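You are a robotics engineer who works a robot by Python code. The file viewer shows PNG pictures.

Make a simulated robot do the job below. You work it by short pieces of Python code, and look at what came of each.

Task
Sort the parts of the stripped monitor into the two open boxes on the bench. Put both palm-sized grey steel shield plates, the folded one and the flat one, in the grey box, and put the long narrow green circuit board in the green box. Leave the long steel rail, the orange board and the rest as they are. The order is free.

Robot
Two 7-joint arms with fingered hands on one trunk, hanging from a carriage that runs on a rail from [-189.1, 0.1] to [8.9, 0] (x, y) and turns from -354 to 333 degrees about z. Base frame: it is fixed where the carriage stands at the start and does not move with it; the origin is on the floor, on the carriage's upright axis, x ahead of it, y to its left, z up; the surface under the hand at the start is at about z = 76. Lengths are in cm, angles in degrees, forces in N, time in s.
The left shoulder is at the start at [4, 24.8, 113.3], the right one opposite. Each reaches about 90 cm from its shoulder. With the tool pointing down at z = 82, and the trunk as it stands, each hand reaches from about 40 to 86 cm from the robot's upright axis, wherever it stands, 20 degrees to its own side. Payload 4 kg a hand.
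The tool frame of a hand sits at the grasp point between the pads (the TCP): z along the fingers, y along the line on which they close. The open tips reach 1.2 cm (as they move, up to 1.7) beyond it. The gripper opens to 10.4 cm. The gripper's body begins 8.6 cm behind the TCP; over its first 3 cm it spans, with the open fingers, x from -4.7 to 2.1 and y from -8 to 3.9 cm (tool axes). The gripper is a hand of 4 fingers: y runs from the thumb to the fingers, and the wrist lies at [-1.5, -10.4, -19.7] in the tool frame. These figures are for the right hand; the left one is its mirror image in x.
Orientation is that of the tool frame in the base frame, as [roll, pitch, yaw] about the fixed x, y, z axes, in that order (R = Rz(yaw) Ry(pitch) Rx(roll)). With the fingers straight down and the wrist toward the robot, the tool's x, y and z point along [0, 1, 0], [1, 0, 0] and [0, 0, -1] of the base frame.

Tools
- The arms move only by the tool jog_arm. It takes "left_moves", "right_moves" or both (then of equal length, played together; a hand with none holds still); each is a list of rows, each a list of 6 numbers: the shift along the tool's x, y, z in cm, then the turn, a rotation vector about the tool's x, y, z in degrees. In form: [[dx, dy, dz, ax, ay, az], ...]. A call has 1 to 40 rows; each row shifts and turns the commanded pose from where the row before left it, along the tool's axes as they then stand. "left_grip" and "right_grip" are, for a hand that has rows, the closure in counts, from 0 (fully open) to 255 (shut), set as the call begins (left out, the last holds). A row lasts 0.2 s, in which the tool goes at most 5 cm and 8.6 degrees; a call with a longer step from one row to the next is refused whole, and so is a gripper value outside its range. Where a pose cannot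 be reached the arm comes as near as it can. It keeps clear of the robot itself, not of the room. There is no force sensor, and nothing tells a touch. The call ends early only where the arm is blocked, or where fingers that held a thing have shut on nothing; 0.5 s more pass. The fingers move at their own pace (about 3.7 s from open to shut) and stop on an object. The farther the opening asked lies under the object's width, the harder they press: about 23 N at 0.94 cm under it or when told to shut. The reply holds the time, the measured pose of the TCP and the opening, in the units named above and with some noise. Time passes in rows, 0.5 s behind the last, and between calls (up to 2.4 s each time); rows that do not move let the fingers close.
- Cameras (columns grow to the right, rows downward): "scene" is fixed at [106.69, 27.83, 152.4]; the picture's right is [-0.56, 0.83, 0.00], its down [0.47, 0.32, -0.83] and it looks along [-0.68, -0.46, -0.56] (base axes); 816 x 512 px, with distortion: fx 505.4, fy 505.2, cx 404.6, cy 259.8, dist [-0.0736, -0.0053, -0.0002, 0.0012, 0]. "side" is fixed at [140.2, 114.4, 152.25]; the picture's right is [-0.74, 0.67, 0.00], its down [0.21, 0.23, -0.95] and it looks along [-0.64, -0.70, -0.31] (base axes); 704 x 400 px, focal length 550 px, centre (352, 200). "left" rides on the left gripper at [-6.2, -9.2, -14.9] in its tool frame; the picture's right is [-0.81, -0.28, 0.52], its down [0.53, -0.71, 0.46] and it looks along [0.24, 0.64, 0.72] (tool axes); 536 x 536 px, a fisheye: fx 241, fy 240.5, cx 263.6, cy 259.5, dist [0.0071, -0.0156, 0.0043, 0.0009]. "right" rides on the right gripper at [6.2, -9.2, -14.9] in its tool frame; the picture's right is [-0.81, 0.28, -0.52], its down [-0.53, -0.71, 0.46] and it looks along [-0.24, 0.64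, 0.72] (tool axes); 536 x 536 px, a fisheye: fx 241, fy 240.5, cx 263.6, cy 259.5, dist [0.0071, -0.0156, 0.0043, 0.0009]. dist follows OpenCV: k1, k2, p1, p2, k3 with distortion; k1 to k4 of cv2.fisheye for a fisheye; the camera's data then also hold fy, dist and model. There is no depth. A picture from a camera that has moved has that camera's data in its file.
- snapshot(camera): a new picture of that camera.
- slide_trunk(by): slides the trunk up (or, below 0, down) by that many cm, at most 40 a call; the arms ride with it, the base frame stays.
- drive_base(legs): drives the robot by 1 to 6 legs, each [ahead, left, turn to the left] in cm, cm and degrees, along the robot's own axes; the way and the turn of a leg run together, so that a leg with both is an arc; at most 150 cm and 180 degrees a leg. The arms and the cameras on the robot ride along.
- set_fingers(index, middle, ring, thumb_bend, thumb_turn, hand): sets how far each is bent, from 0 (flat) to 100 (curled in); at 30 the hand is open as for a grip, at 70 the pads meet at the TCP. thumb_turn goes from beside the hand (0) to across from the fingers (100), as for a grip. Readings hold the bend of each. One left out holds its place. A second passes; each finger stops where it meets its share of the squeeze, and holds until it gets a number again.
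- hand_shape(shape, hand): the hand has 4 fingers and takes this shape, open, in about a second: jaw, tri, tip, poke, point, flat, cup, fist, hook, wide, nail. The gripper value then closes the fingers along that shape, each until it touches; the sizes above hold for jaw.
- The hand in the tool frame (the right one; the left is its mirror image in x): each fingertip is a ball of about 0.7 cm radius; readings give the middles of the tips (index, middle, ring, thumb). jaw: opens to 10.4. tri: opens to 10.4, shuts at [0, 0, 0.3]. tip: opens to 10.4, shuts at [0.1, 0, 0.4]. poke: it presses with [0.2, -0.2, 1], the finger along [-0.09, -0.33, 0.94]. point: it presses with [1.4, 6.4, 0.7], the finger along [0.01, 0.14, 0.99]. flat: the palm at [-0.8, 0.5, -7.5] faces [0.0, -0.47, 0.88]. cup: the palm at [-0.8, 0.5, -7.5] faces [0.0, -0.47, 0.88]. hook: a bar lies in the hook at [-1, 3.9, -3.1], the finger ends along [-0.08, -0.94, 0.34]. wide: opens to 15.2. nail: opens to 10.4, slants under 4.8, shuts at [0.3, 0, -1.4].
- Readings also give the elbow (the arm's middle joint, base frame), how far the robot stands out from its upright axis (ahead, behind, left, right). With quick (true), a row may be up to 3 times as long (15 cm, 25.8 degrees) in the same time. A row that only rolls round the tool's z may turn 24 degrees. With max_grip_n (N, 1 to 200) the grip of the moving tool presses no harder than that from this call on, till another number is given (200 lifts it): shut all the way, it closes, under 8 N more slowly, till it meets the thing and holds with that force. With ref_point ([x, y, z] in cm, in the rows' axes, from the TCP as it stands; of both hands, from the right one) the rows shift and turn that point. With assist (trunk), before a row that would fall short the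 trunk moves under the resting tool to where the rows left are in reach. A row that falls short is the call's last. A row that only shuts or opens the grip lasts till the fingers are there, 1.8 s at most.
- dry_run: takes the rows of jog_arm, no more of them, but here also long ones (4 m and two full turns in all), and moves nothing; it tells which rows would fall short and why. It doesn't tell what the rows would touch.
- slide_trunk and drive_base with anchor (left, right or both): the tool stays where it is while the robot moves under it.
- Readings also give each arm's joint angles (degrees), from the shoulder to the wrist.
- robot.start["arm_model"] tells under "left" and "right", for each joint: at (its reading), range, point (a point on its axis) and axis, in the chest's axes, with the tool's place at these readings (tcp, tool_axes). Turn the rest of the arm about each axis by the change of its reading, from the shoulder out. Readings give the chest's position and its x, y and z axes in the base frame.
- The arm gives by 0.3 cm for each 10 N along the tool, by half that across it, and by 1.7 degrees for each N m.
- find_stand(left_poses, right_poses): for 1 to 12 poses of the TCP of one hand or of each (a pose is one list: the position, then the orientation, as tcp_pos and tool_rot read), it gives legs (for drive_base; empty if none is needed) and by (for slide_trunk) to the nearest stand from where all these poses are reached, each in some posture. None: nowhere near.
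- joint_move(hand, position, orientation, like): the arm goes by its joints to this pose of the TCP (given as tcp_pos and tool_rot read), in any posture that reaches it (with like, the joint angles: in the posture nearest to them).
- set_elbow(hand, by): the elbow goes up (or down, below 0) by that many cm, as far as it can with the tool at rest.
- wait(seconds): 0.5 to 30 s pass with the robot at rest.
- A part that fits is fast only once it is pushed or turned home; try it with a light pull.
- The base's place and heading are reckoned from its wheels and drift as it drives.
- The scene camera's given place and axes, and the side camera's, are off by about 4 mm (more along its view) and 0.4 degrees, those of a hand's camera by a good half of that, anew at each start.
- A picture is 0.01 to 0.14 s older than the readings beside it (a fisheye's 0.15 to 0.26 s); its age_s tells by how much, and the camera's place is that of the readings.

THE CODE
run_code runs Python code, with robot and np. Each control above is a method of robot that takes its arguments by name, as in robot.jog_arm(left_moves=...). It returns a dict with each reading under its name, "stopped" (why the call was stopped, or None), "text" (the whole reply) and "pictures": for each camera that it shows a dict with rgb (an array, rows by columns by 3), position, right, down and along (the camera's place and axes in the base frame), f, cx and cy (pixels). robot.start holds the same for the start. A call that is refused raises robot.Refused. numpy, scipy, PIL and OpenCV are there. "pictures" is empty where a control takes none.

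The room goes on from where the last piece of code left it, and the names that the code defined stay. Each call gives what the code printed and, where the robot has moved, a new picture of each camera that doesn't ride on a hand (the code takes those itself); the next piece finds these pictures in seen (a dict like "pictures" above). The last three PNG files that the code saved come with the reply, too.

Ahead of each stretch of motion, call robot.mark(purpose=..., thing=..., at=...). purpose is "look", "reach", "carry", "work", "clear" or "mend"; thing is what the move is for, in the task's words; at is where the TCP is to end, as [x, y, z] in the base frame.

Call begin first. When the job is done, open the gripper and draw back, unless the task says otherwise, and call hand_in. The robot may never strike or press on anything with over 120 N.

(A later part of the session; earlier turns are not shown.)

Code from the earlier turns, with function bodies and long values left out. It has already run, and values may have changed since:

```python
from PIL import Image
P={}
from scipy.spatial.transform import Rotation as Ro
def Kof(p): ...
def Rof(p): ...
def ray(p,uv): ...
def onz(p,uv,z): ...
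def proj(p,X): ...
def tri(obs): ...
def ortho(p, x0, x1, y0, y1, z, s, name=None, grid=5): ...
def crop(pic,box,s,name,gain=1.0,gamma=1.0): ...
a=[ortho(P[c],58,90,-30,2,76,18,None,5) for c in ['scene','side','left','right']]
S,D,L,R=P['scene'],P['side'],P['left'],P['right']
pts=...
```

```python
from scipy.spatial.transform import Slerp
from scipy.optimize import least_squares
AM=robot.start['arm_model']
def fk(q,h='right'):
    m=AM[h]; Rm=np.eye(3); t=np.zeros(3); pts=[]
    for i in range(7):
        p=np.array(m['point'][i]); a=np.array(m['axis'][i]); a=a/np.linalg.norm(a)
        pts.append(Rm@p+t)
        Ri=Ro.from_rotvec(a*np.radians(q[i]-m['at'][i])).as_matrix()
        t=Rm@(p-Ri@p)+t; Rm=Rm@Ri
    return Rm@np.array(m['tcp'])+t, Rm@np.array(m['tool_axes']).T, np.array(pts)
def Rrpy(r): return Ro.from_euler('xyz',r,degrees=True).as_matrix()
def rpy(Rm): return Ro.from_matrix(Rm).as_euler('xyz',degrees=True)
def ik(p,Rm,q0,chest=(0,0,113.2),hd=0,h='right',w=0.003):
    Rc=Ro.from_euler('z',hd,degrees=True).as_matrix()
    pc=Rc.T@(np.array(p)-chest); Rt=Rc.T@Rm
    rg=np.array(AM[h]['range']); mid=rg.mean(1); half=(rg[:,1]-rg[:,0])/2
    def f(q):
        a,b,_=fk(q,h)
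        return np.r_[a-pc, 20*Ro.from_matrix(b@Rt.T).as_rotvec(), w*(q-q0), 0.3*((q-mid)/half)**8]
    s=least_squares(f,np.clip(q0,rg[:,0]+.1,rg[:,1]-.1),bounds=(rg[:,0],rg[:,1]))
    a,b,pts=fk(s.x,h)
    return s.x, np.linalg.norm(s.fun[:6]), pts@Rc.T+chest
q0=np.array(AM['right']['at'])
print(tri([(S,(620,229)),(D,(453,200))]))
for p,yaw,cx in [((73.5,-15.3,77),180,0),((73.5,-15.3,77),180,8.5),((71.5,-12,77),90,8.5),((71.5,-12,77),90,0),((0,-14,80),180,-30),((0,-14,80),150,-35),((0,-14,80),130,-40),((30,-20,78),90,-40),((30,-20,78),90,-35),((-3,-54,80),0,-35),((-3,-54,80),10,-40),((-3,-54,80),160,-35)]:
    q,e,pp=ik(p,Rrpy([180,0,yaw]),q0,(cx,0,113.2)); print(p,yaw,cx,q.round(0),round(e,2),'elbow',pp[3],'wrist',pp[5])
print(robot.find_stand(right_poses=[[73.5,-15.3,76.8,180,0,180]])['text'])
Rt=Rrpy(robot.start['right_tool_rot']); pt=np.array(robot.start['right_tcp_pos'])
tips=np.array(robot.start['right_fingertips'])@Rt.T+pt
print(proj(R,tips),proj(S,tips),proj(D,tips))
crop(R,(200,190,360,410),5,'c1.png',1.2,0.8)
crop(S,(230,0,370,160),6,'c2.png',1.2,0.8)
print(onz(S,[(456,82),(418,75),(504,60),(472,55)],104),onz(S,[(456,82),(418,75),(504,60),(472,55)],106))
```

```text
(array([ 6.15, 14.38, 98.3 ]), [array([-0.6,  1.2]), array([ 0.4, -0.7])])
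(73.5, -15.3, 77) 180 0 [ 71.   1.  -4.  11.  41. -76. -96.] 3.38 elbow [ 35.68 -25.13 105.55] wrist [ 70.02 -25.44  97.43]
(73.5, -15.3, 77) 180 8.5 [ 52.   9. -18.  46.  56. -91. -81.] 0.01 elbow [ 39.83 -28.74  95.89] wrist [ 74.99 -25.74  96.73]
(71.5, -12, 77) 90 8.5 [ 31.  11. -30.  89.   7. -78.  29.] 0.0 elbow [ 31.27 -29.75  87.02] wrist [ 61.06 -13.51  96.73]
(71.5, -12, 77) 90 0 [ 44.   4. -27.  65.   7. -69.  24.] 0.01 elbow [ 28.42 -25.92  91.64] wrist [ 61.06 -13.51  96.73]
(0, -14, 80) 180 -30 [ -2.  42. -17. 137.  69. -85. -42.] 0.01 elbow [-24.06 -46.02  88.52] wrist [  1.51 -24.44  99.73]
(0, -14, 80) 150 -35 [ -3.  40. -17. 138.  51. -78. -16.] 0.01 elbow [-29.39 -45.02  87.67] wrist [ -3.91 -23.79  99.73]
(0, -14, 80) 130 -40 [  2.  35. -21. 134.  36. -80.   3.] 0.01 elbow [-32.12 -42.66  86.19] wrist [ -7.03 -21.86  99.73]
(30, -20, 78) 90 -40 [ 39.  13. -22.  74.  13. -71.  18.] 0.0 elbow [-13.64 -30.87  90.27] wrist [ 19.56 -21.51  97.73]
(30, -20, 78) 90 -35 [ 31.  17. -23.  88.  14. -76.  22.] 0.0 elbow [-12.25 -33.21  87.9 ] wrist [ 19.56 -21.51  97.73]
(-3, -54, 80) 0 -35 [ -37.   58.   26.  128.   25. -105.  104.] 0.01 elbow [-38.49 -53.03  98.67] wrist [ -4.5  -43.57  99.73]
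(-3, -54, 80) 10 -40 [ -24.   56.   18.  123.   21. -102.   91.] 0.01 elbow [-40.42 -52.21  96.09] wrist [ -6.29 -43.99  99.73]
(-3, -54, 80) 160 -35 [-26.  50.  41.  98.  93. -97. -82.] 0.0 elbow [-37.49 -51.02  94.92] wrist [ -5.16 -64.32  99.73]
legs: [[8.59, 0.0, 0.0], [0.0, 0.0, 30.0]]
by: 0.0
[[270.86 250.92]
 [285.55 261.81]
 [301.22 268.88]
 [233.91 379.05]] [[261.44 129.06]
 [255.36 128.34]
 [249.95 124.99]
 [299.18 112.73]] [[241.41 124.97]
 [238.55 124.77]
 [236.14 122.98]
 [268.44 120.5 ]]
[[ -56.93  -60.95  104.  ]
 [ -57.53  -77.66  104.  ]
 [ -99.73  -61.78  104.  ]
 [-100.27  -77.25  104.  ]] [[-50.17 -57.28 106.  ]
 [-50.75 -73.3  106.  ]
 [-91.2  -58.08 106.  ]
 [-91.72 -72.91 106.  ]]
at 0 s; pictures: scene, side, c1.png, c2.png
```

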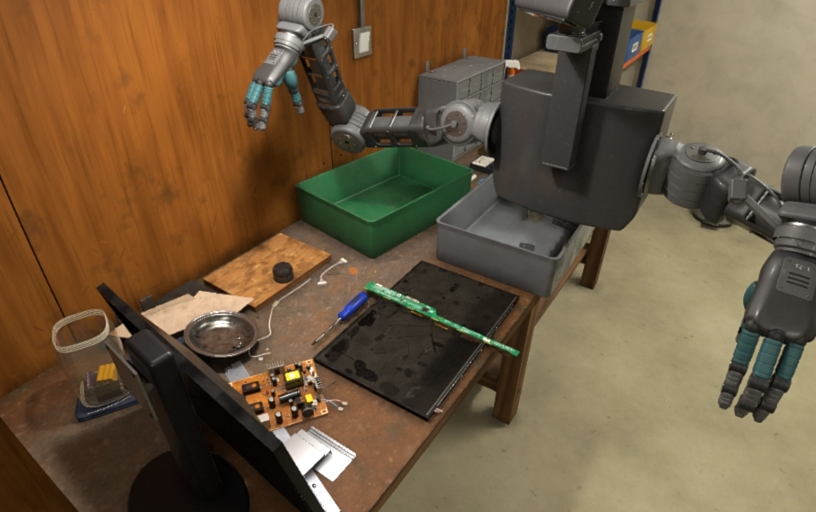

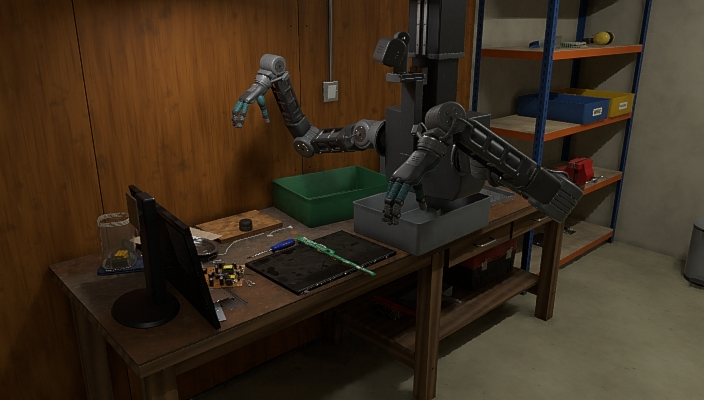

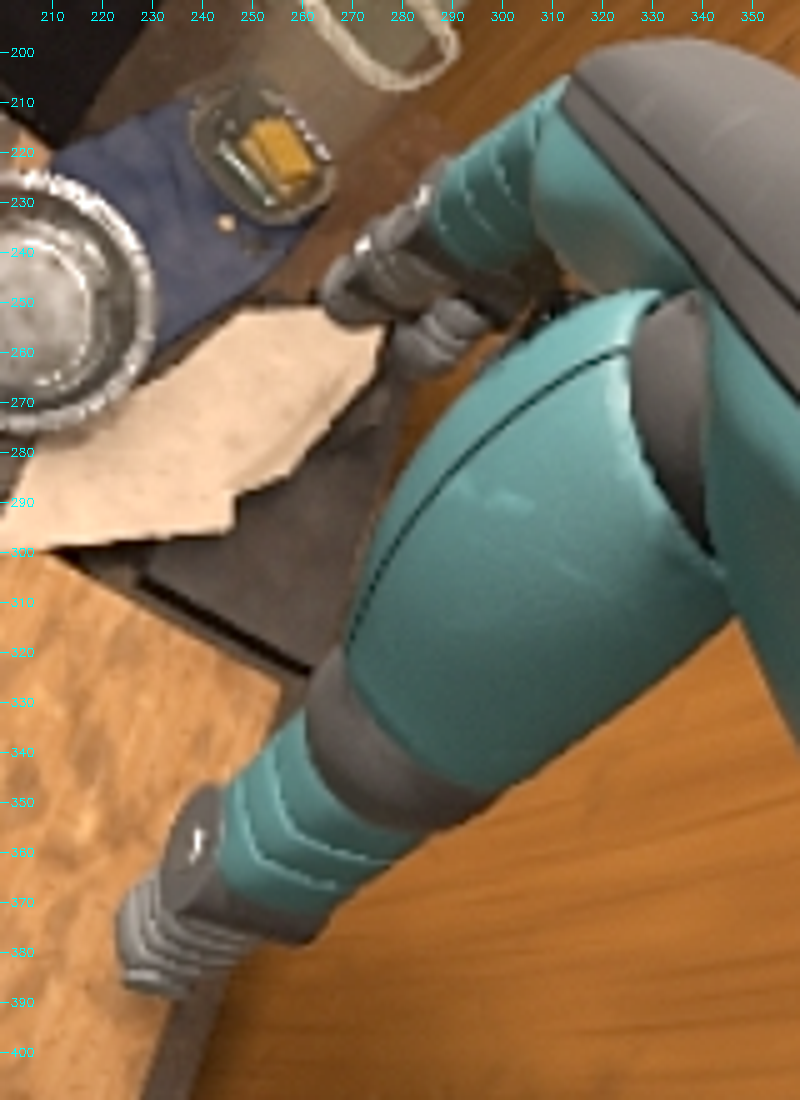

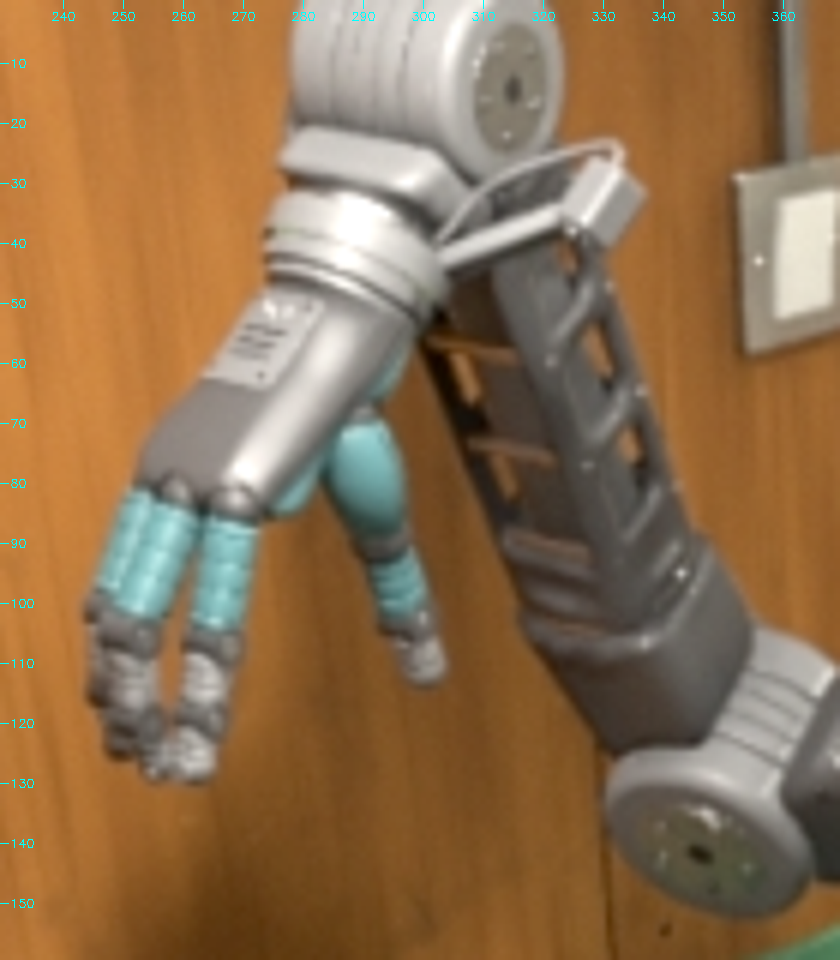

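```python
def avgshot(c,n=4):
    ps=[robot.snapshot(camera=c)['pictures'][c] for i in range(n)]
    p=dict(ps[-1]); p['rgb']=np.mean([q['rgb'].astype(float) for q in ps],0).round().astype(np.uint8)
    for k in ['position','right','down','along']: p[k]=np.mean([q[k] for q in ps],0)
    return p
S,D,L,R=[avgshot(c,4) for c in ['scene','side','left','right']]
S0,D0,L0,R0=S,D,L,R
crop(R,(105,55,285,230),6,'c1.png',4,0.7)
crop(L,(380,45,520,200),7,'c2.png',4,0.7)
print(tri([(R,(142.3,133.3)),(L,(450.5,131))]))
crop(S,(262,410,372,500),10,'c3.png',1.0,2.0)
```

```text
(array([ 80.18, -12.31,  88.5 ]), [array([ 0.3, -0.3]), array([0.2, 0.5])])
at 0 s; pictures: c1.png, c2.png, c3.png
```

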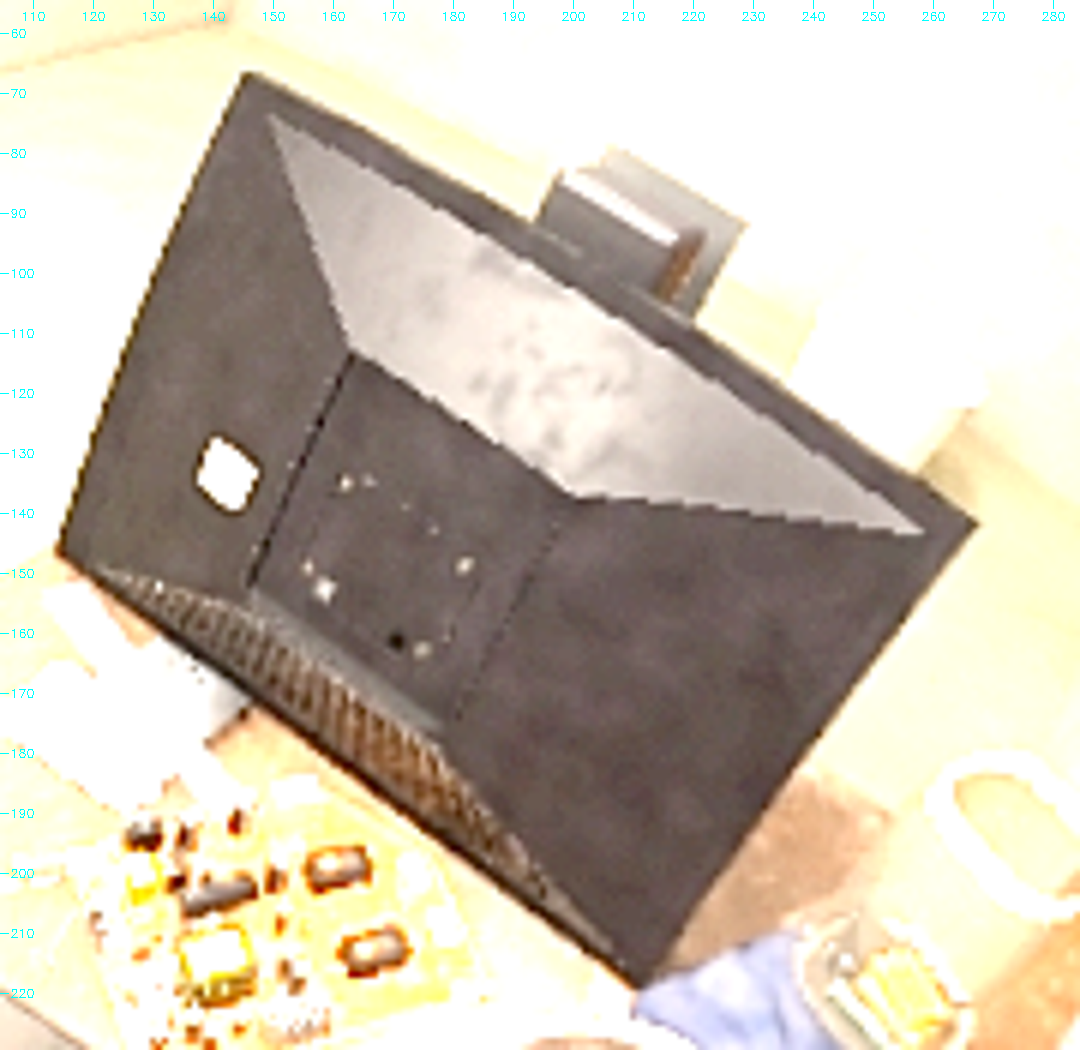

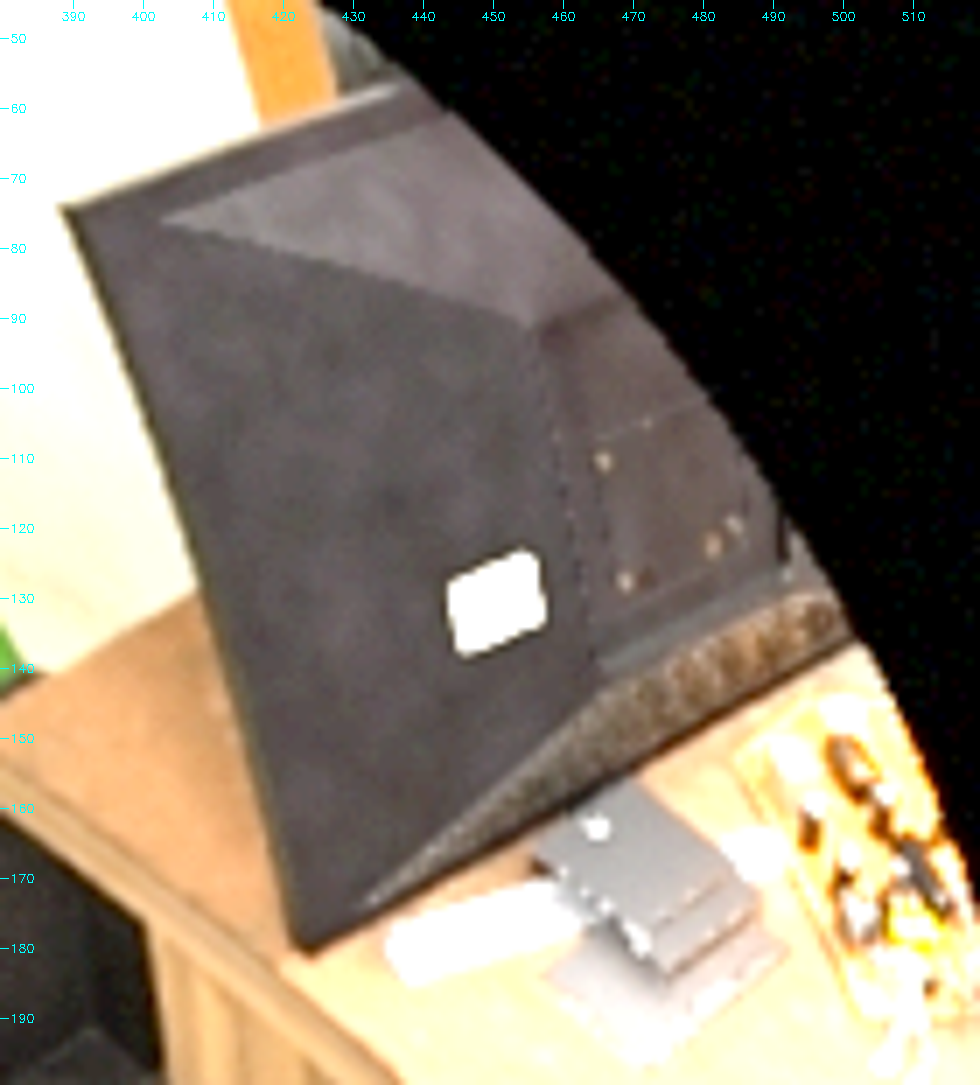

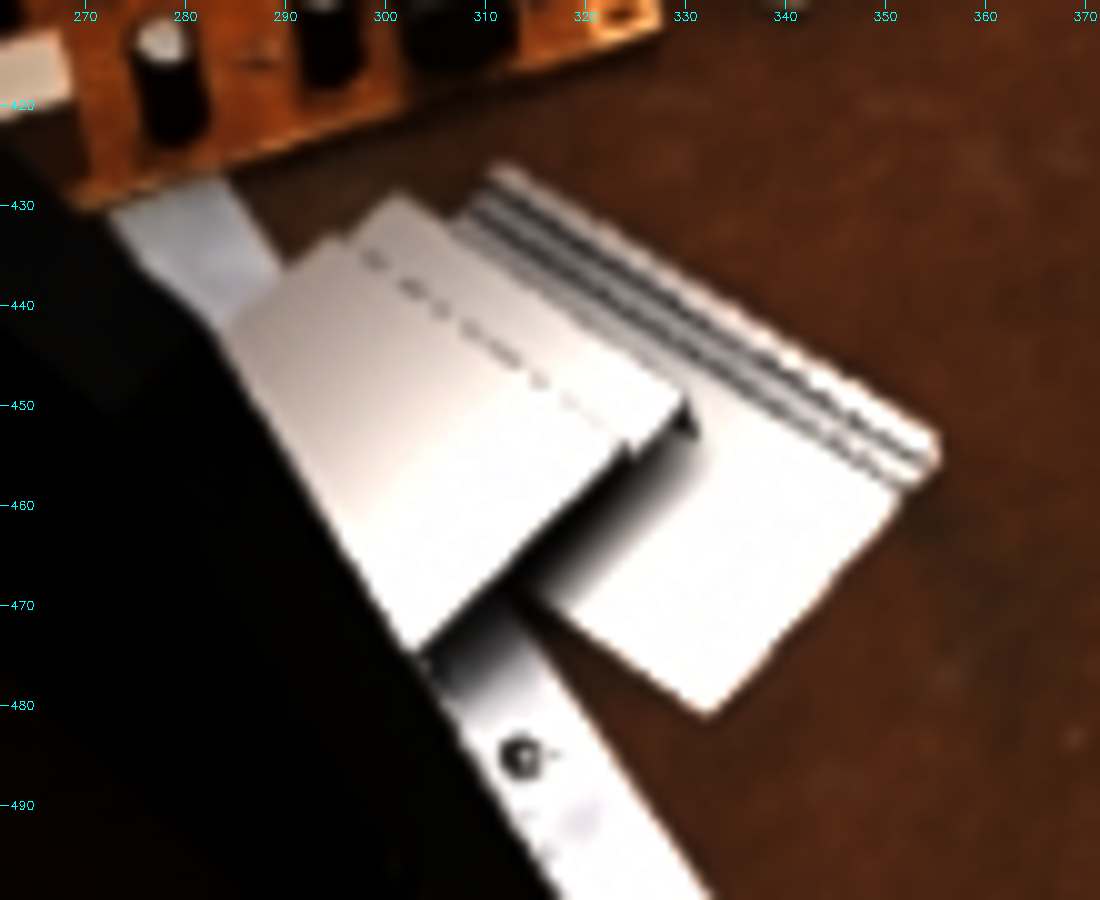

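```python
for k,v in {'top L':[(R,(163,112.5)),(L,(456,91.5))],'bot L':[(R,(146,153)),(L,(465,139.5))],'bot R':[(R,(179,175.5)),(L,(493,123.5))],
 'screw':[(R,(162,134.8)),(L,(465.7,110.3))],'screw2':[(R,(175,162.7)),(L,(484.5,119.5))],
 'fold far L':[(R,(131,160.5)),(L,(455.7,165.5))],'fold far R':[(R,(146,171.5)),(L,(470,155.7))],
 'fold step L':[(S,(324,453)),(R,(118.3,170)),(L,(471,178))],'fold step R':[(S,(294.5,433)),(R,(134,180.5)),(L,(484.5,168))]}.items(): print(k,tri(v))
state={'r':robot.start}
def cur(h='right'):
    r=state['r']; return np.array(r[h+'_tcp_pos']),Rrpy(r[h+'_tool_rot'])
def rows_from(poses,start=None):
    p,Rm=start if start is not None else cur(); rows=[]
    for p2,R2 in poses:
        rows.append(list(map(float,np.r_[Rm.T@(np.array(p2)-p),np.degrees(Ro.from_matrix(Rm.T@R2).as_rotvec())])))
        p,Rm=np.array(p2),R2
    return rows
def Rtool(yaw,tx=0,ty=0):
    # down, then tilt about tool x, tool y
    return Rrpy([180,0,yaw])@Ro.from_euler('XY',[tx,ty],degrees=True).as_matrix()
print(Rtool(180,0,-12))
r=robot.dry_run(right_moves=rows_from([((62,-15.3,86),Rtool(180,0,-12)),((65.5,-15.3,77.5),Rtool(180,0,-12))]))
print(r['text'])
print(ik((74,-15.3,77.5),Rtool(180,0,-12),q0,(8.5,0,113.2)))
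```

```text
top L (array([ 80.74, -16.75,  98.07]), [array([ 0.2, -0.3]), array([0.2, 0.4])])
bot L (array([ 78.36, -16.75,  84.5 ]), [array([ 0.8, -0.9]), array([0.6, 1.3])])
bot R (array([ 76.93, -30.24,  85.16]), [array([ 0.6, -0.7]), array([0.4, 0.9])])
screw (array([ 79.86, -19.35,  92.06]), [array([ 0.4, -0.5]), array([0.3, 0.7])])
screw2 (array([ 78.31, -27.07,  87.09]), [array([ 0.3, -0.4]), array([0.2, 0.5])])
fold far L (array([ 78.02, -11.87,  78.39]), [array([ 0.4, -0.4]), array([0.3, 0.6])])
fold far R (array([ 77.76, -18.78,  78.29]), [array([ 0.6, -0.7]), array([0.4, 0.9])])
fold step L (array([ 72.06, -11.87,  78.29]), [array([1.1, 0.9]), array([ 0.9, -0.7]), array([0.8, 0.6])])
fold step R (array([ 71.98, -18.65,  78.26]), [array([1.6, 1.4]), array([ 0.9, -0.5]), array([0.9, 0. ])])
[[-0.98  0.    0.21]
 [ 0.    1.    0.  ]
 [-0.21  0.   -0.98]]
every row is in reach
right fingertips at the last pose, as now bent (base frame): [[65.1, -9.5, 77.1], [66.7, -9.4, 77.3], [68.3, -9.4, 78.1], [65.6, -21.2, 77.3]]
(array([ 44.18,  12.74, -19.04,  62.41,  57.  , -84.22, -81.35]), np.float64(0.005857867426508217), array([[ 12.5 , -17.65, 113.2 ],
       [ 12.5 , -24.83, 113.2 ],
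       [ 19.11, -26.98, 106.39],
       [ 36.79, -31.01,  92.37],
       [ 48.4 , -30.04,  92.  ],
       [ 71.36, -25.74,  97.11],
       [ 72.27, -22.43,  92.82]]))
at 0 s; pictures: scene, side
```

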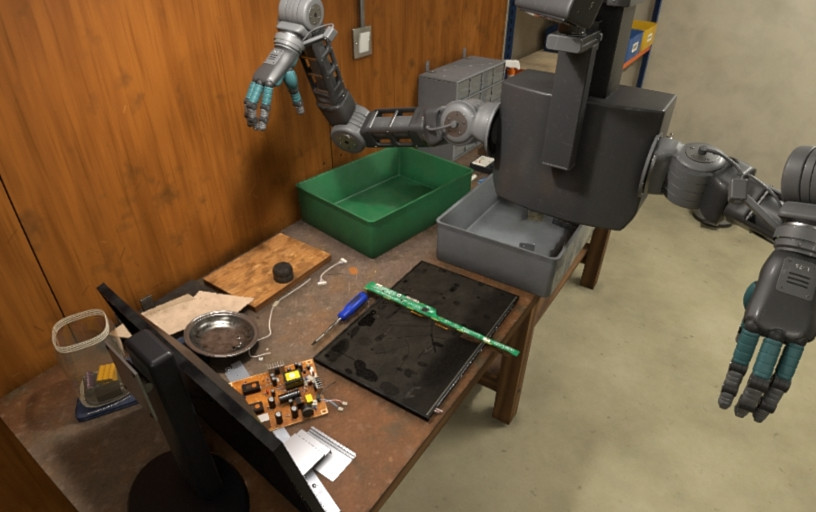

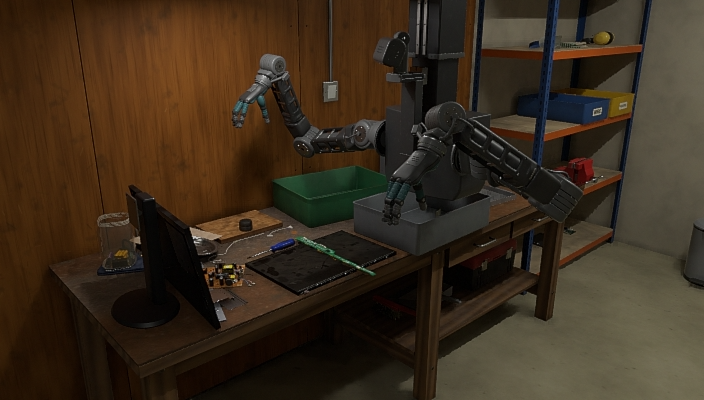

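```python
from scipy.interpolate import PchipInterpolator
def show(r,h='right'):
    state['r']=r
    print('stopped:',r['stopped'],'| t',r['clock'])
    for k in [h+'_tcp_pos',h+'_tool_rot',h+'_gripper_width',h+'_bend',h+'_fingertips',h+'_joint angles',h+'_elbow','robot x, y, heading','chest position']:
        print('  ',k,r.get(k))
def path(wps,start=None,vmax=4.2,wmax=7.5,blend=0.45,nmin=2,ramp=2):
    p0,R0_=start if start is not None else cur()
    ps=[p0]+[np.array(w[0],float) for w in wps]; Rs=[R0_]+[w[1] for w in wps]
    sl=Slerp(np.arange(len(ps)),Ro.from_matrix(np.array(Rs)))
    lin=lambda t: np.array([np.interp(t,np.arange(len(ps)),[p[i] for p in ps]) for i in range(3)])
    T=np.linspace(0,len(ps)-1,400*(len(ps)-1)+1); PP=[];RR=[]
    for t in T:
        k=int(round(t))
        if 0<k<len(ps)-1 and abs(t-k)<blend:
            u=(t-k+blend)/(2*blend)
            PP.append((1-u)**2*lin(k-blend)+2*u*(1-u)*ps[k]+u*u*lin(k+blend))
            Rk=sl(k); a=(Rk.inv()*sl(k-blend)).as_rotvec(); b=(Rk.inv()*sl(k+blend)).as_rotvec()
            RR.append((Rk*Ro.from_rotvec((1-u)**2*a+u*u*b)).as_matrix())
        else: PP.append(lin(t)); RR.append(sl(t).as_matrix())
    PP=np.array(PP); RR=Ro.from_matrix(np.array(RR))
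    c=np.maximum(np.linalg.norm(np.diff(PP,axis=0),axis=1)/vmax,np.degrees((RR[:-1].inv()*RR[1:]).magnitude())/wmax)
    s=np.r_[0,np.cumsum(c)]
    n=nmin
    while True:
        w=np.minimum(1,np.minimum(np.arange(1,n+1),np.arange(n,0,-1))/(ramp+1))
        if w.sum()>=s[-1]: break
        n+=1
    ss=np.cumsum(w)/w.sum()*s[-1]; idx=np.clip(np.searchsorted(s,ss),0,len(s)-1); idx[-1]=len(s)-1
    return [(PP[i],RR[i].as_matrix()) for i in idx]
def go(wps,grip=None,dry=False,**kw):
    jk={k:kw.pop(k) for k in ['max_grip_n','assist'] if k in kw}
    ps=path(wps,**kw); rows=rows_from(ps,kw.get('start'))
    if dry:
        print(len(rows),robot.dry_run(right_moves=rows)['text']); return ps
    if grip is not None: jk['right_grip']=int(grip)
    r=robot.jog_arm(right_moves=rows,**jk); print(len(rows),'rows'); show(r); return r
Rg=Rtool(179,0,-11)
pre=np.array([74,-15.3,77.9])-Rg[:,2]*7
robot.mark(purpose='reach',thing='folded steel shield plate',at=[74,-15.3,77.9])
show(robot.drive_base(legs=[[8.5,0,0]]))
show(robot.hand_shape(shape='tri',hand='right'))
ps=go([(pre-Rg[:,2]*10+[-2,0,0],Rg),(pre,Rg)],dry=True,blend=0.35)
for p,Rm in ps: print(p,rpy(Rm))
```

```text
stopped: None | t 1.3
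   right_tcp_pos [43.51, -53.36, 117.27]
   right_tool_rot [180.0, -0.1, 90.0]
   right_gripper_width 10.37
   right_bend [30.0, 30.0, 30.0, 30.0, 97.0]
   right_fingertips [[0.64, 5.81, 0.31], [-1.18, 5.87, 0.48], [-2.78, 5.85, 0.06], [-0.05, -5.95, 0.23]]
   right_joint angles [11.1, 72.2, 48.3, 111.2, 81.8, -115.2, 8.4]
   right_elbow [16.26, -56.56, 106.13]
   robot x, y, heading [8.51, 0.25, 0.1]
   chest position [8.59, 0.05, 113.26]
stopped: None | t 2.2
   right_tcp_pos [43.51, -53.36, 117.25]
   right_tool_rot [180.0, -0.1, 90.0]
   right_gripper_width 10.21
   right_bend [31.0, 30.0, 93.0, 30.0, 97.0]
   right_fingertips [[0.78, 5.81, 0.28], [-0.96, 5.87, 0.34], [-2.55, -0.6, -5.11], [-0.01, -5.97, 0.09]]
   right_joint angles [11.1, 72.2, 48.3, 111.2, 81.8, -115.2, 8.4]
   right_elbow [16.26, -56.56, 106.13]
   robot x, y, heading [8.55, 0.25, 0.1]
   chest position [8.59, 0.05, 113.26]
17 right hand would fall short: row 15, 16, 17 (row 15: joint 1, 2 at its end (1 is at the shoulder); short by 0.7 cm and 0.0 degrees; another posture of the arm reaches the last pose; with assist the robot looks for a place from which the rows are in reach)
right fingertips at the last pose, as now bent (base frame): [[71.8, -9.4, 84.3], [73.5, -9.3, 84.5], [73.9, -15.9, 90.2], [72.4, -21.2, 84.6]]
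[ 44.2  -52.31 116.63] [179.77   0.15  92.44]
[ 45.53 -50.31 115.44] [179.36   0.64  97.09]
[ 47.55 -47.26 113.62] [178.81   1.46 104.18]
[ 49.57 -44.21 111.81] [178.36   2.34 111.26]
[ 51.53 -41.26 110.05] [178.04   3.23 118.12]
[ 53.55 -38.21 108.24] [177.82   4.19 125.2 ]
[ 55.57 -35.16 106.43] [177.72   5.17 132.29]
[ 57.52 -32.21 104.67] [177.74   6.12 139.16]
[ 59.54 -29.16 102.86] [177.89   7.09 146.28]
[ 61.56 -26.14 101.03] [178.14   8.03 153.34]
[ 63.57 -23.18  99.13] [178.51   8.91 160.26]
[ 65.58 -20.34  97.11] [178.96   9.72 166.96]
[ 67.58 -17.7   94.92] [179.47  10.41 173.2 ]
[ 69.6  -15.51  92.2 ] [179.94  10.94 178.39]
[ 71.17 -15.26  88.53] [180.  11. 179.]
[ 72.17 -15.27  86.02] [180.  11. 179.]
[ 72.66 -15.28  84.77] [180.  11. 179.]
at 2 s; pictures: scene, side
```

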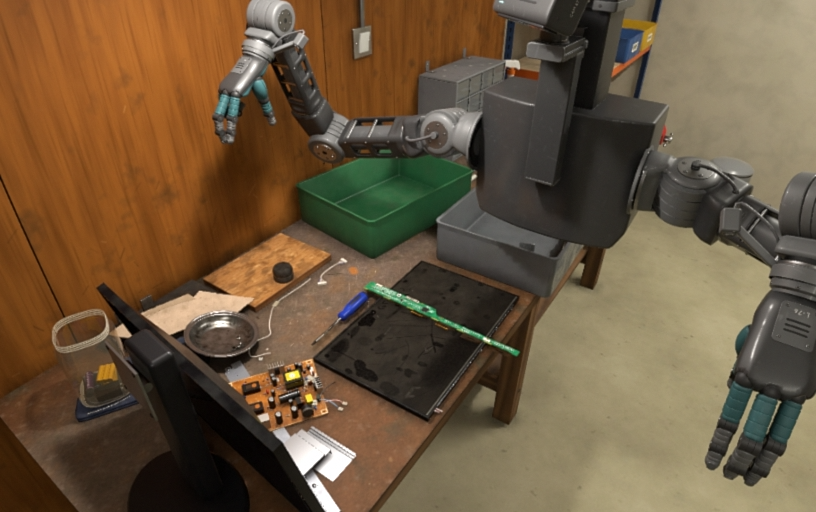

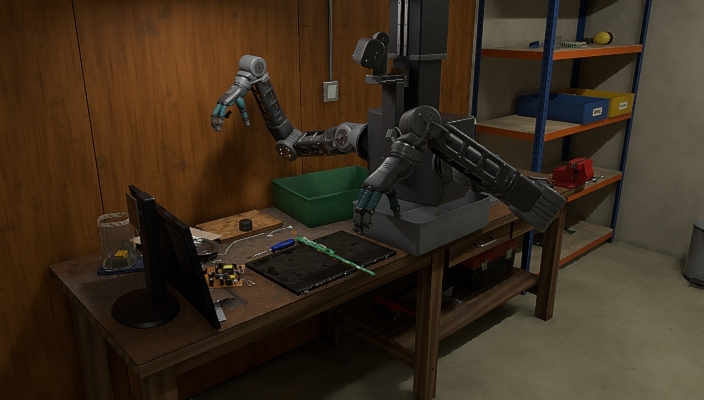

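```python
G1=np.array([74,-15.3,77.9])
for wps in [[(pre,Rg),(G1,Rg)],[((66,-20,91),Rtool(170,0,-11)),(pre,Rg),(G1,Rg)],[((58,-25,94),Rtool(150,0,-8)),(pre,Rg),(G1,Rg)],[((68,-16,91),Rg),(pre,Rg),(G1,Rg)]]:
    ps=go(wps,dry=True,blend=0.4)
r=robot.dry_run(right_moves=rows_from(ps)); print(r.keys())
```

```text
18 every row is in reach
right fingertips at the last pose, as now bent (base frame): [[73.1, -9.5, 77.4], [74.8, -9.4, 77.7], [75.2, -16.0, 83.4], [73.7, -21.3, 77.7]]
18 every row is in reach
right fingertips at the last pose, as now bent (base frame): [[73.2, -9.5, 77.4], [74.9, -9.4, 77.7], [75.3, -16.0, 83.4], [73.7, -21.3, 77.7]]
18 every row is in reach
right fingertips at the last pose, as now bent (base frame): [[73.2, -9.5, 77.4], [74.9, -9.4, 77.7], [75.3, -16.0, 83.4], [73.7, -21.3, 77.7]]
18 every row is in reach
right fingertips at the last pose, as now bent (base frame): [[73.1, -9.4, 77.4], [74.8, -9.4, 77.6], [75.2, -16.0, 83.4], [73.7, -21.3, 77.7]]
dict_keys(['stopped', 'text', 'every row is in reach', 'right fingertips at the last pose, as now bent (base frame)', 'pictures'])
at 2 s; pictures: scene, side
```

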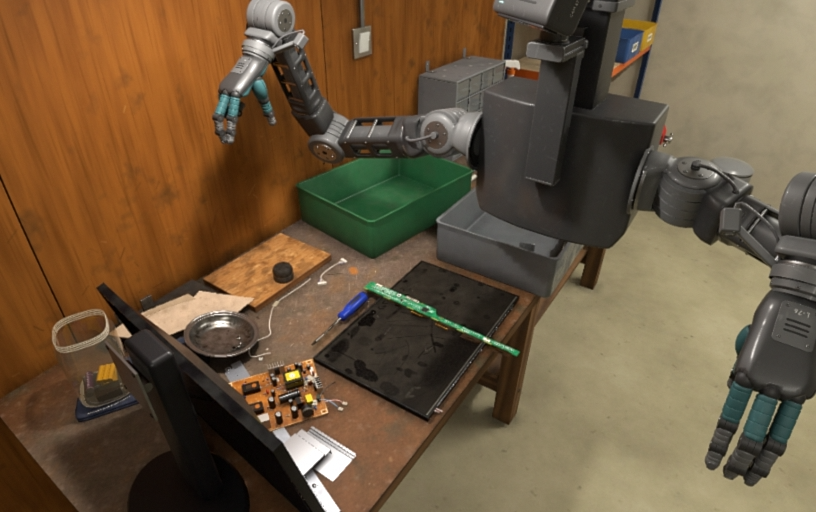

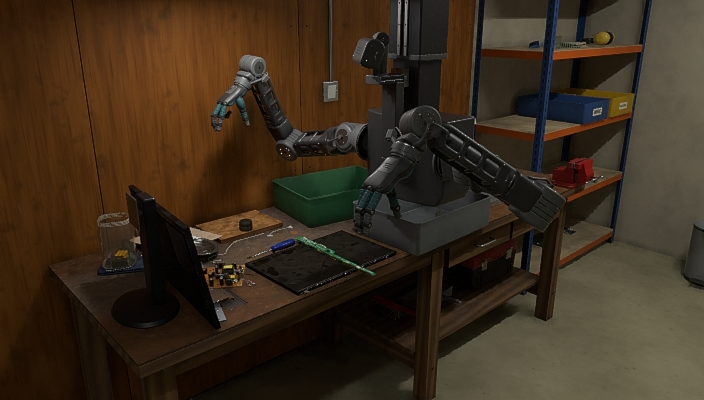

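```python
R1=avgshot('right',3); r_1=state['r']
wps=[((65,-20.5,91.5),Rtool(168,0,-11)),(pre,Rg)]
ps=go(wps,dry=True,blend=0.4)
r=go(wps,grip=22,blend=0.4)
R2=avgshot('right',4); r_2=state['r']
crop(R2,(0,0,536,536),2,'c1.png',1.2,0.8)
ortho(R2,62,84,-26,-2,78.2,40,'o1.png',2)
```

```text
16 right hand would fall short: row 15, 16 (row 15: joint 1, 2 at its end (1 is at the shoulder); short by 1.6 cm and 2.0 degrees; another posture of the arm reaches the last pose; with assist the robot looks for a place from which the rows are in reach)
right fingertips at the last pose, as now bent (base frame): [[71.8, -9.5, 84.3], [73.5, -9.4, 84.5], [73.9, -16.0, 90.3], [72.4, -21.3, 84.6]]
16 rows
stopped: None | t 5.7
   right_tcp_pos [70.43, -16.73, 86.53]
   right_tool_rot [-179.7, 11.0, 176.2]
   right_gripper_width 9.56
   right_bend [34.0, 34.0, 95.0, 33.0, 98.0]
   right_fingertips [[0.73, 5.41, 0.44], [-0.89, 5.41, 0.49], [-2.47, -0.74, -5.47], [-0.05, -5.47, 0.23]]
   right_joint angles [-66.5, 146.6, 40.9, 81.4, 159.6, -36.7, -86.6]
   right_elbow [39.35, -40.92, 122.41]
   robot x, y, heading [8.54, 0.25, 0.1]
   chest position [8.57, 0.03, 113.27]
at 6 s; pictures: scene, side, c1.png, o1.png
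```

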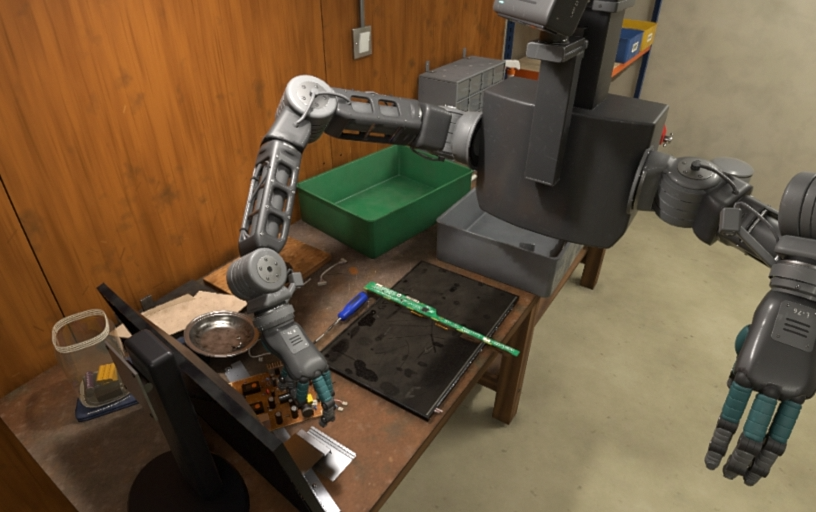

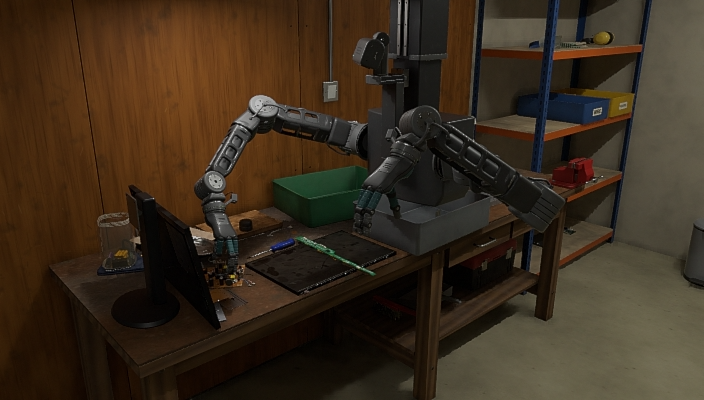

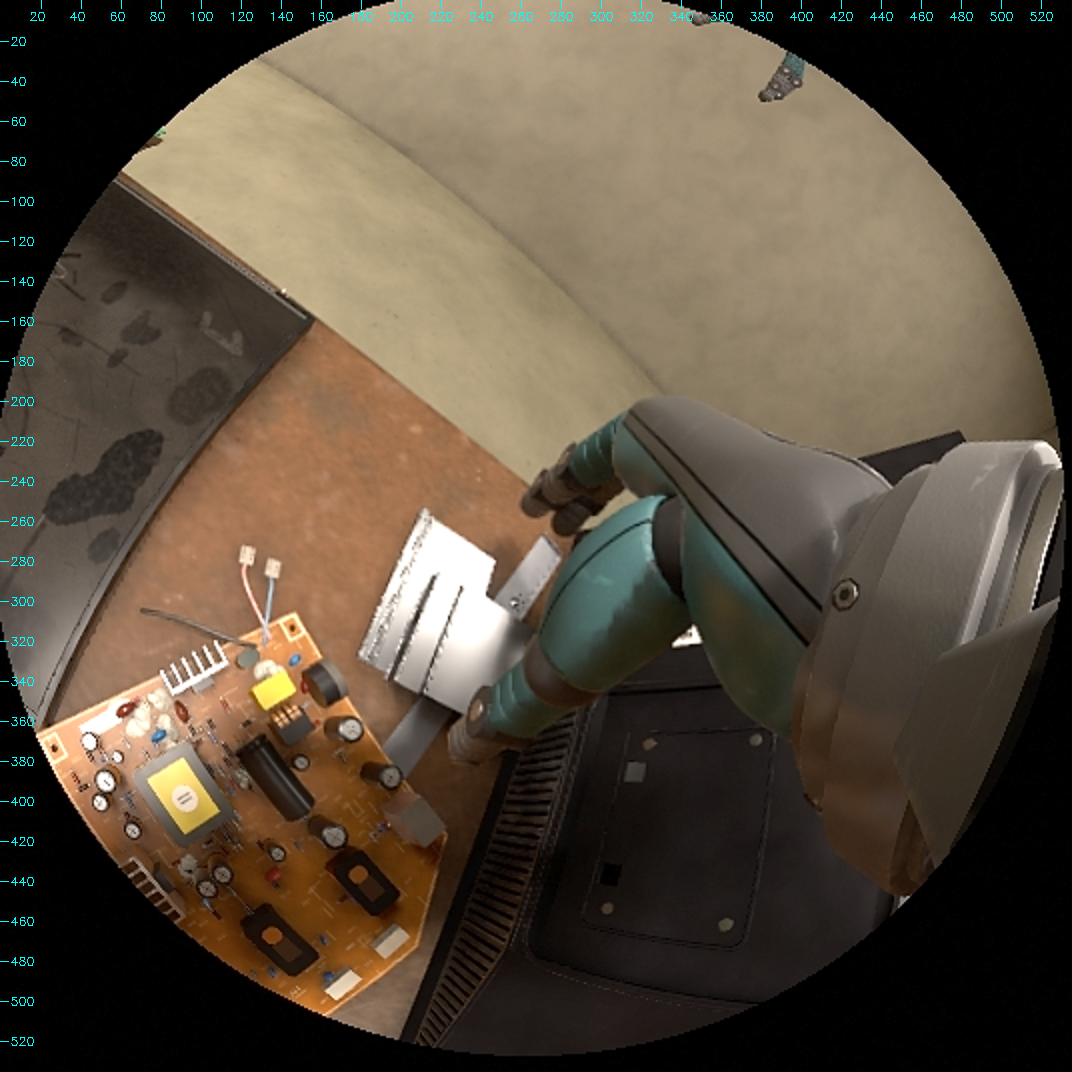

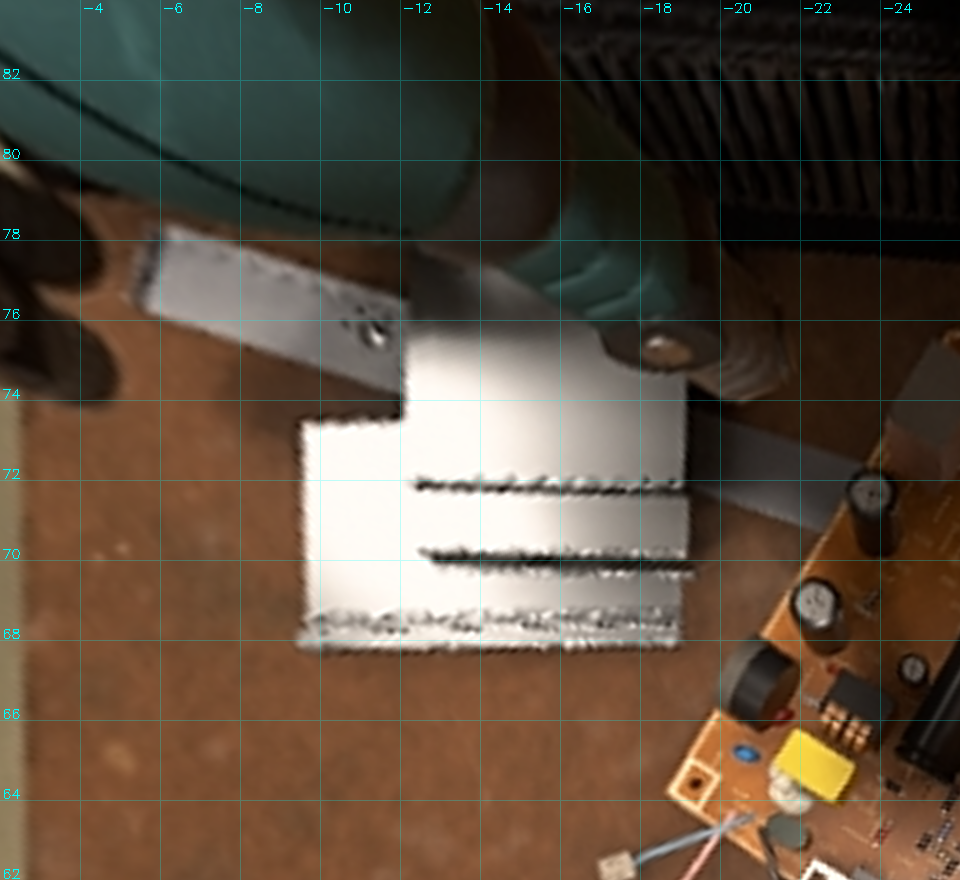

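```python
G1=np.array([74.0,-15.55,77.85])
q1=np.array(state['r']['right_joint angles'])
def ik2(p,Rm,q0,chest,hd,h='right'):
    Rc=Ro.from_euler('z',hd,degrees=True).as_matrix()
    pc=Rc.T@(np.array(p)-chest); Rt=Rc.T@Rm
    rg=np.array(AM[h]['range']); mid=rg.mean(1); half=(rg[:,1]-rg[:,0])/2
    def f(q):
        a,b,_=fk(q,h)
        return np.r_[10*(a-pc), 200*Ro.from_matrix(b@Rt.T).as_rotvec(), 0.002*(q-q0), 0.5*((q-mid)/half)**8]
    s=least_squares(f,np.clip(q0,rg[:,0]+.1,rg[:,1]-.1),bounds=(rg[:,0],rg[:,1]))
    a,b,pts=fk(s.x,h)
    return s.x, np.linalg.norm(s.fun[:6])/10, pts@Rc.T+chest
for hd in [0,10,15,20,25,30,35,40]:
    q,e,pp=ik2(G1,Rg,q1,(8.55,0,113.2),hd); print(hd,q.round(0),round(e,2),pp[3])
    q,e,pp=ik2((71.5,-12,77),Rtool(90),q,(8.55,0,113.2),hd); print('   flat',q.round(0),round(e,2),pp[3])
print(robot.dry_run(right_moves=rows_from(path([(G1-Rg[:,2]*4,Rg),(G1,Rg)],vmax=2)))['text'])
```

```text
0 [-66. 147.  34.  89. 164. -20. -95.] 6.97 [ 39.3  -41.06 122.31]
   flat [-66. 147.  26. 100. 164.  15. -20.] 10.15 [ 39.21 -41.35 122.05]
10 [-66. 141.  29.  85. 164. -25. -93.] 2.83 [ 44.85 -38.16 121.43]
   flat [-63. 147.  15. 100. 164.  17. -10.] 7.54 [ 45.34 -35.97 123.13]
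15 [-66. 133.  28.  86. 164. -28. -97.] 1.28 [ 46.23 -39.19 120.14]
   flat [-58. 147.   7. 104. 164.  18.  -5.] 6.73 [ 47.35 -33.26 125.17]
20 [-66. 123.  29.  87. 159. -30. -96.] 0.0 [ 47.12 -40.45 118.46]
   flat [-54. 147.  -0. 108. 164.  20.  -1.] 5.96 [ 49.14 -30.47 126.88]
25 [-60. 113.  25.  92. 151. -30. -91.] 0.0 [ 47.31 -41.63 117.83]
   flat [-50. 147.  -8. 112. 164.  22.   2.] 5.21 [ 50.75 -27.59 128.29]
30 [-48. 102.  17.  95. 138. -31. -84.] 0.0 [ 46.87 -42.96 116.16]
   flat [-47. 147. -15. 115. 164.  24.   6.] 4.47 [ 52.22 -24.63 129.44]
35 [-40.  79.  23.  99. 109. -46. -69.] 0.0 [ 43.51 -44.97 107.43]
   flat [-41.  97.  10. 121.  34. -56.  96.] 0.0 [ 48.8  -41.36 114.59]
40 [-42.  63.  36. 101.  97. -57. -67.] 0.0 [ 41.31 -43.68 101.71]
   flat [-17.  26.  24. 124.  12. -83.  33.] 0.0 [ 33.24 -31.76  84.99]
right hand would fall short: row 1, 2, 3, 4, 5, 6, 7 (row 1: joint 1, 2 at its end (1 is at the shoulder); short by 0.6 cm and 0.0 degrees; another posture of the arm reaches the last pose; with assist the robot looks for a place from which the rows are in reach)
right fingertips at the last pose, as now bent (base frame): [[73.3, -10.1, 77.4], [75.0, -10.1, 77.7], [75.3, -16.3, 83.8], [73.9, -21.0, 77.6]]
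at 6 s; pictures: scene, side
```

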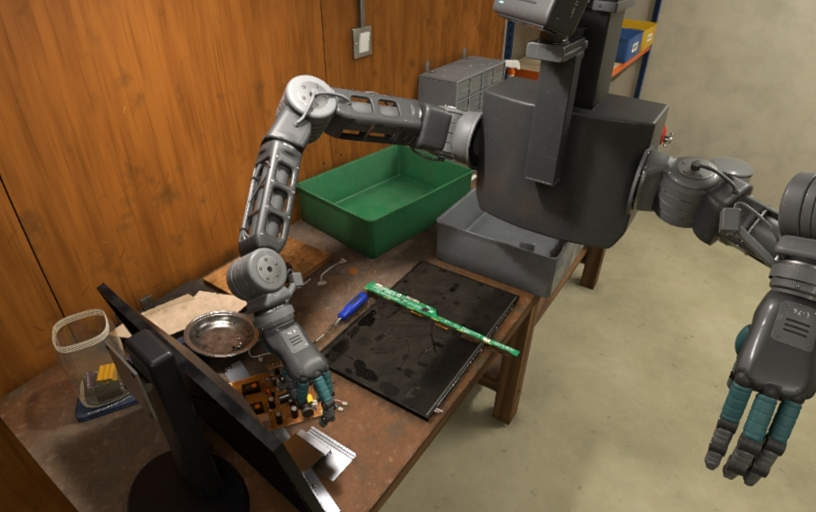

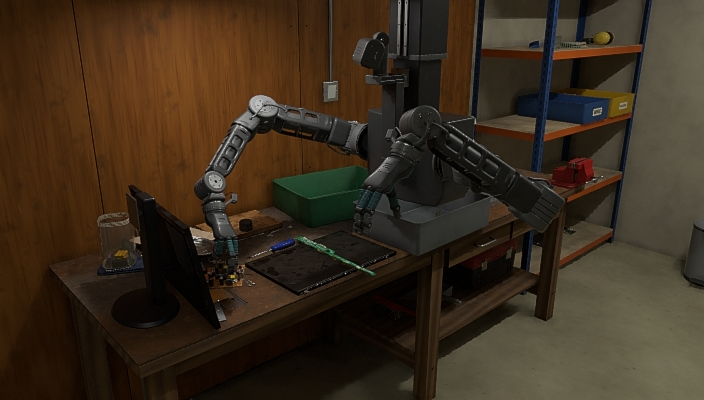

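```python
def go(wps,grip=None,dry=False,**kw):
    jk={k:kw.pop(k) for k in ['max_grip_n','assist'] if k in kw}
    ps=path(wps,**kw); rows=rows_from(ps,kw.get('start'))
    t=robot.dry_run(right_moves=rows)['text']
    if dry: print(len(rows),t); return ps
    if not t.startswith('every row is in reach'): raise RuntimeError(t)
    if grip is not None: jk['right_grip']=int(grip)
    r=robot.jog_arm(right_moves=rows,**jk); print(len(rows),'rows'); show(r); return r
robot.mark(purpose='reach',thing='folded steel shield plate',at=G1.tolist())
r=robot.drive_base(legs=[[0,0,30]],anchor='right'); show(r); print(r['text'][:300])
ps=go([(G1-Rg[:,2]*4.5,Rg),(G1,Rg)],dry=True,vmax=2.2)
R3=avgshot('right',4); r_3=state['r']
ortho(R3,62,84,-26,-2,78.2,40,'o1.png',2)
```

```text
stopped: None | t 10.5
   right_tcp_pos [70.35, -16.97, 86.45]
   right_tool_rot [179.8, 11.1, 175.8]
   right_gripper_width 9.56
   right_bend [34.0, 34.0, 95.0, 33.0, 98.0]
   right_fingertips [[0.73, 5.41, 0.44], [-0.89, 5.41, 0.49], [-2.47, -0.74, -5.47], [-0.05, -5.47, 0.23]]
   right_joint angles [-2.8, 112.3, -25.1, 109.5, 145.6, -29.5, -80.4]
   right_elbow [42.26, -44.42, 124.15]
   robot x, y, heading [8.74, 0.04, 29.6]
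   chest position [8.63, -0.05, 113.26]
clock: 10.5
left_tcp_pos: [36.44, 59.12, 111.83]
left_tool_rot: [-180.0, 0.0, 119.7]
left_gripper_width: 10.35
left_shape: jaw
left_bend: [30.0, 30.0, 30.0, 30.0, 97.0]
left_fingertips: [[-0.55, 5.88, 0.24], [1.09, 5.91, 0.37], [2.71, 6.01, -0.02], [-0.01, -5.84, 0.19]]
left_joint angles: [73.8, 67.
7 every row is in reach
right fingertips at the last pose, as now bent (base frame): [[73.3, -10.1, 77.3], [74.9, -10.1, 77.7], [75.3, -16.2, 83.8], [73.8, -21.0, 77.6]]
at 10 s; pictures: scene, side, o1.png
```

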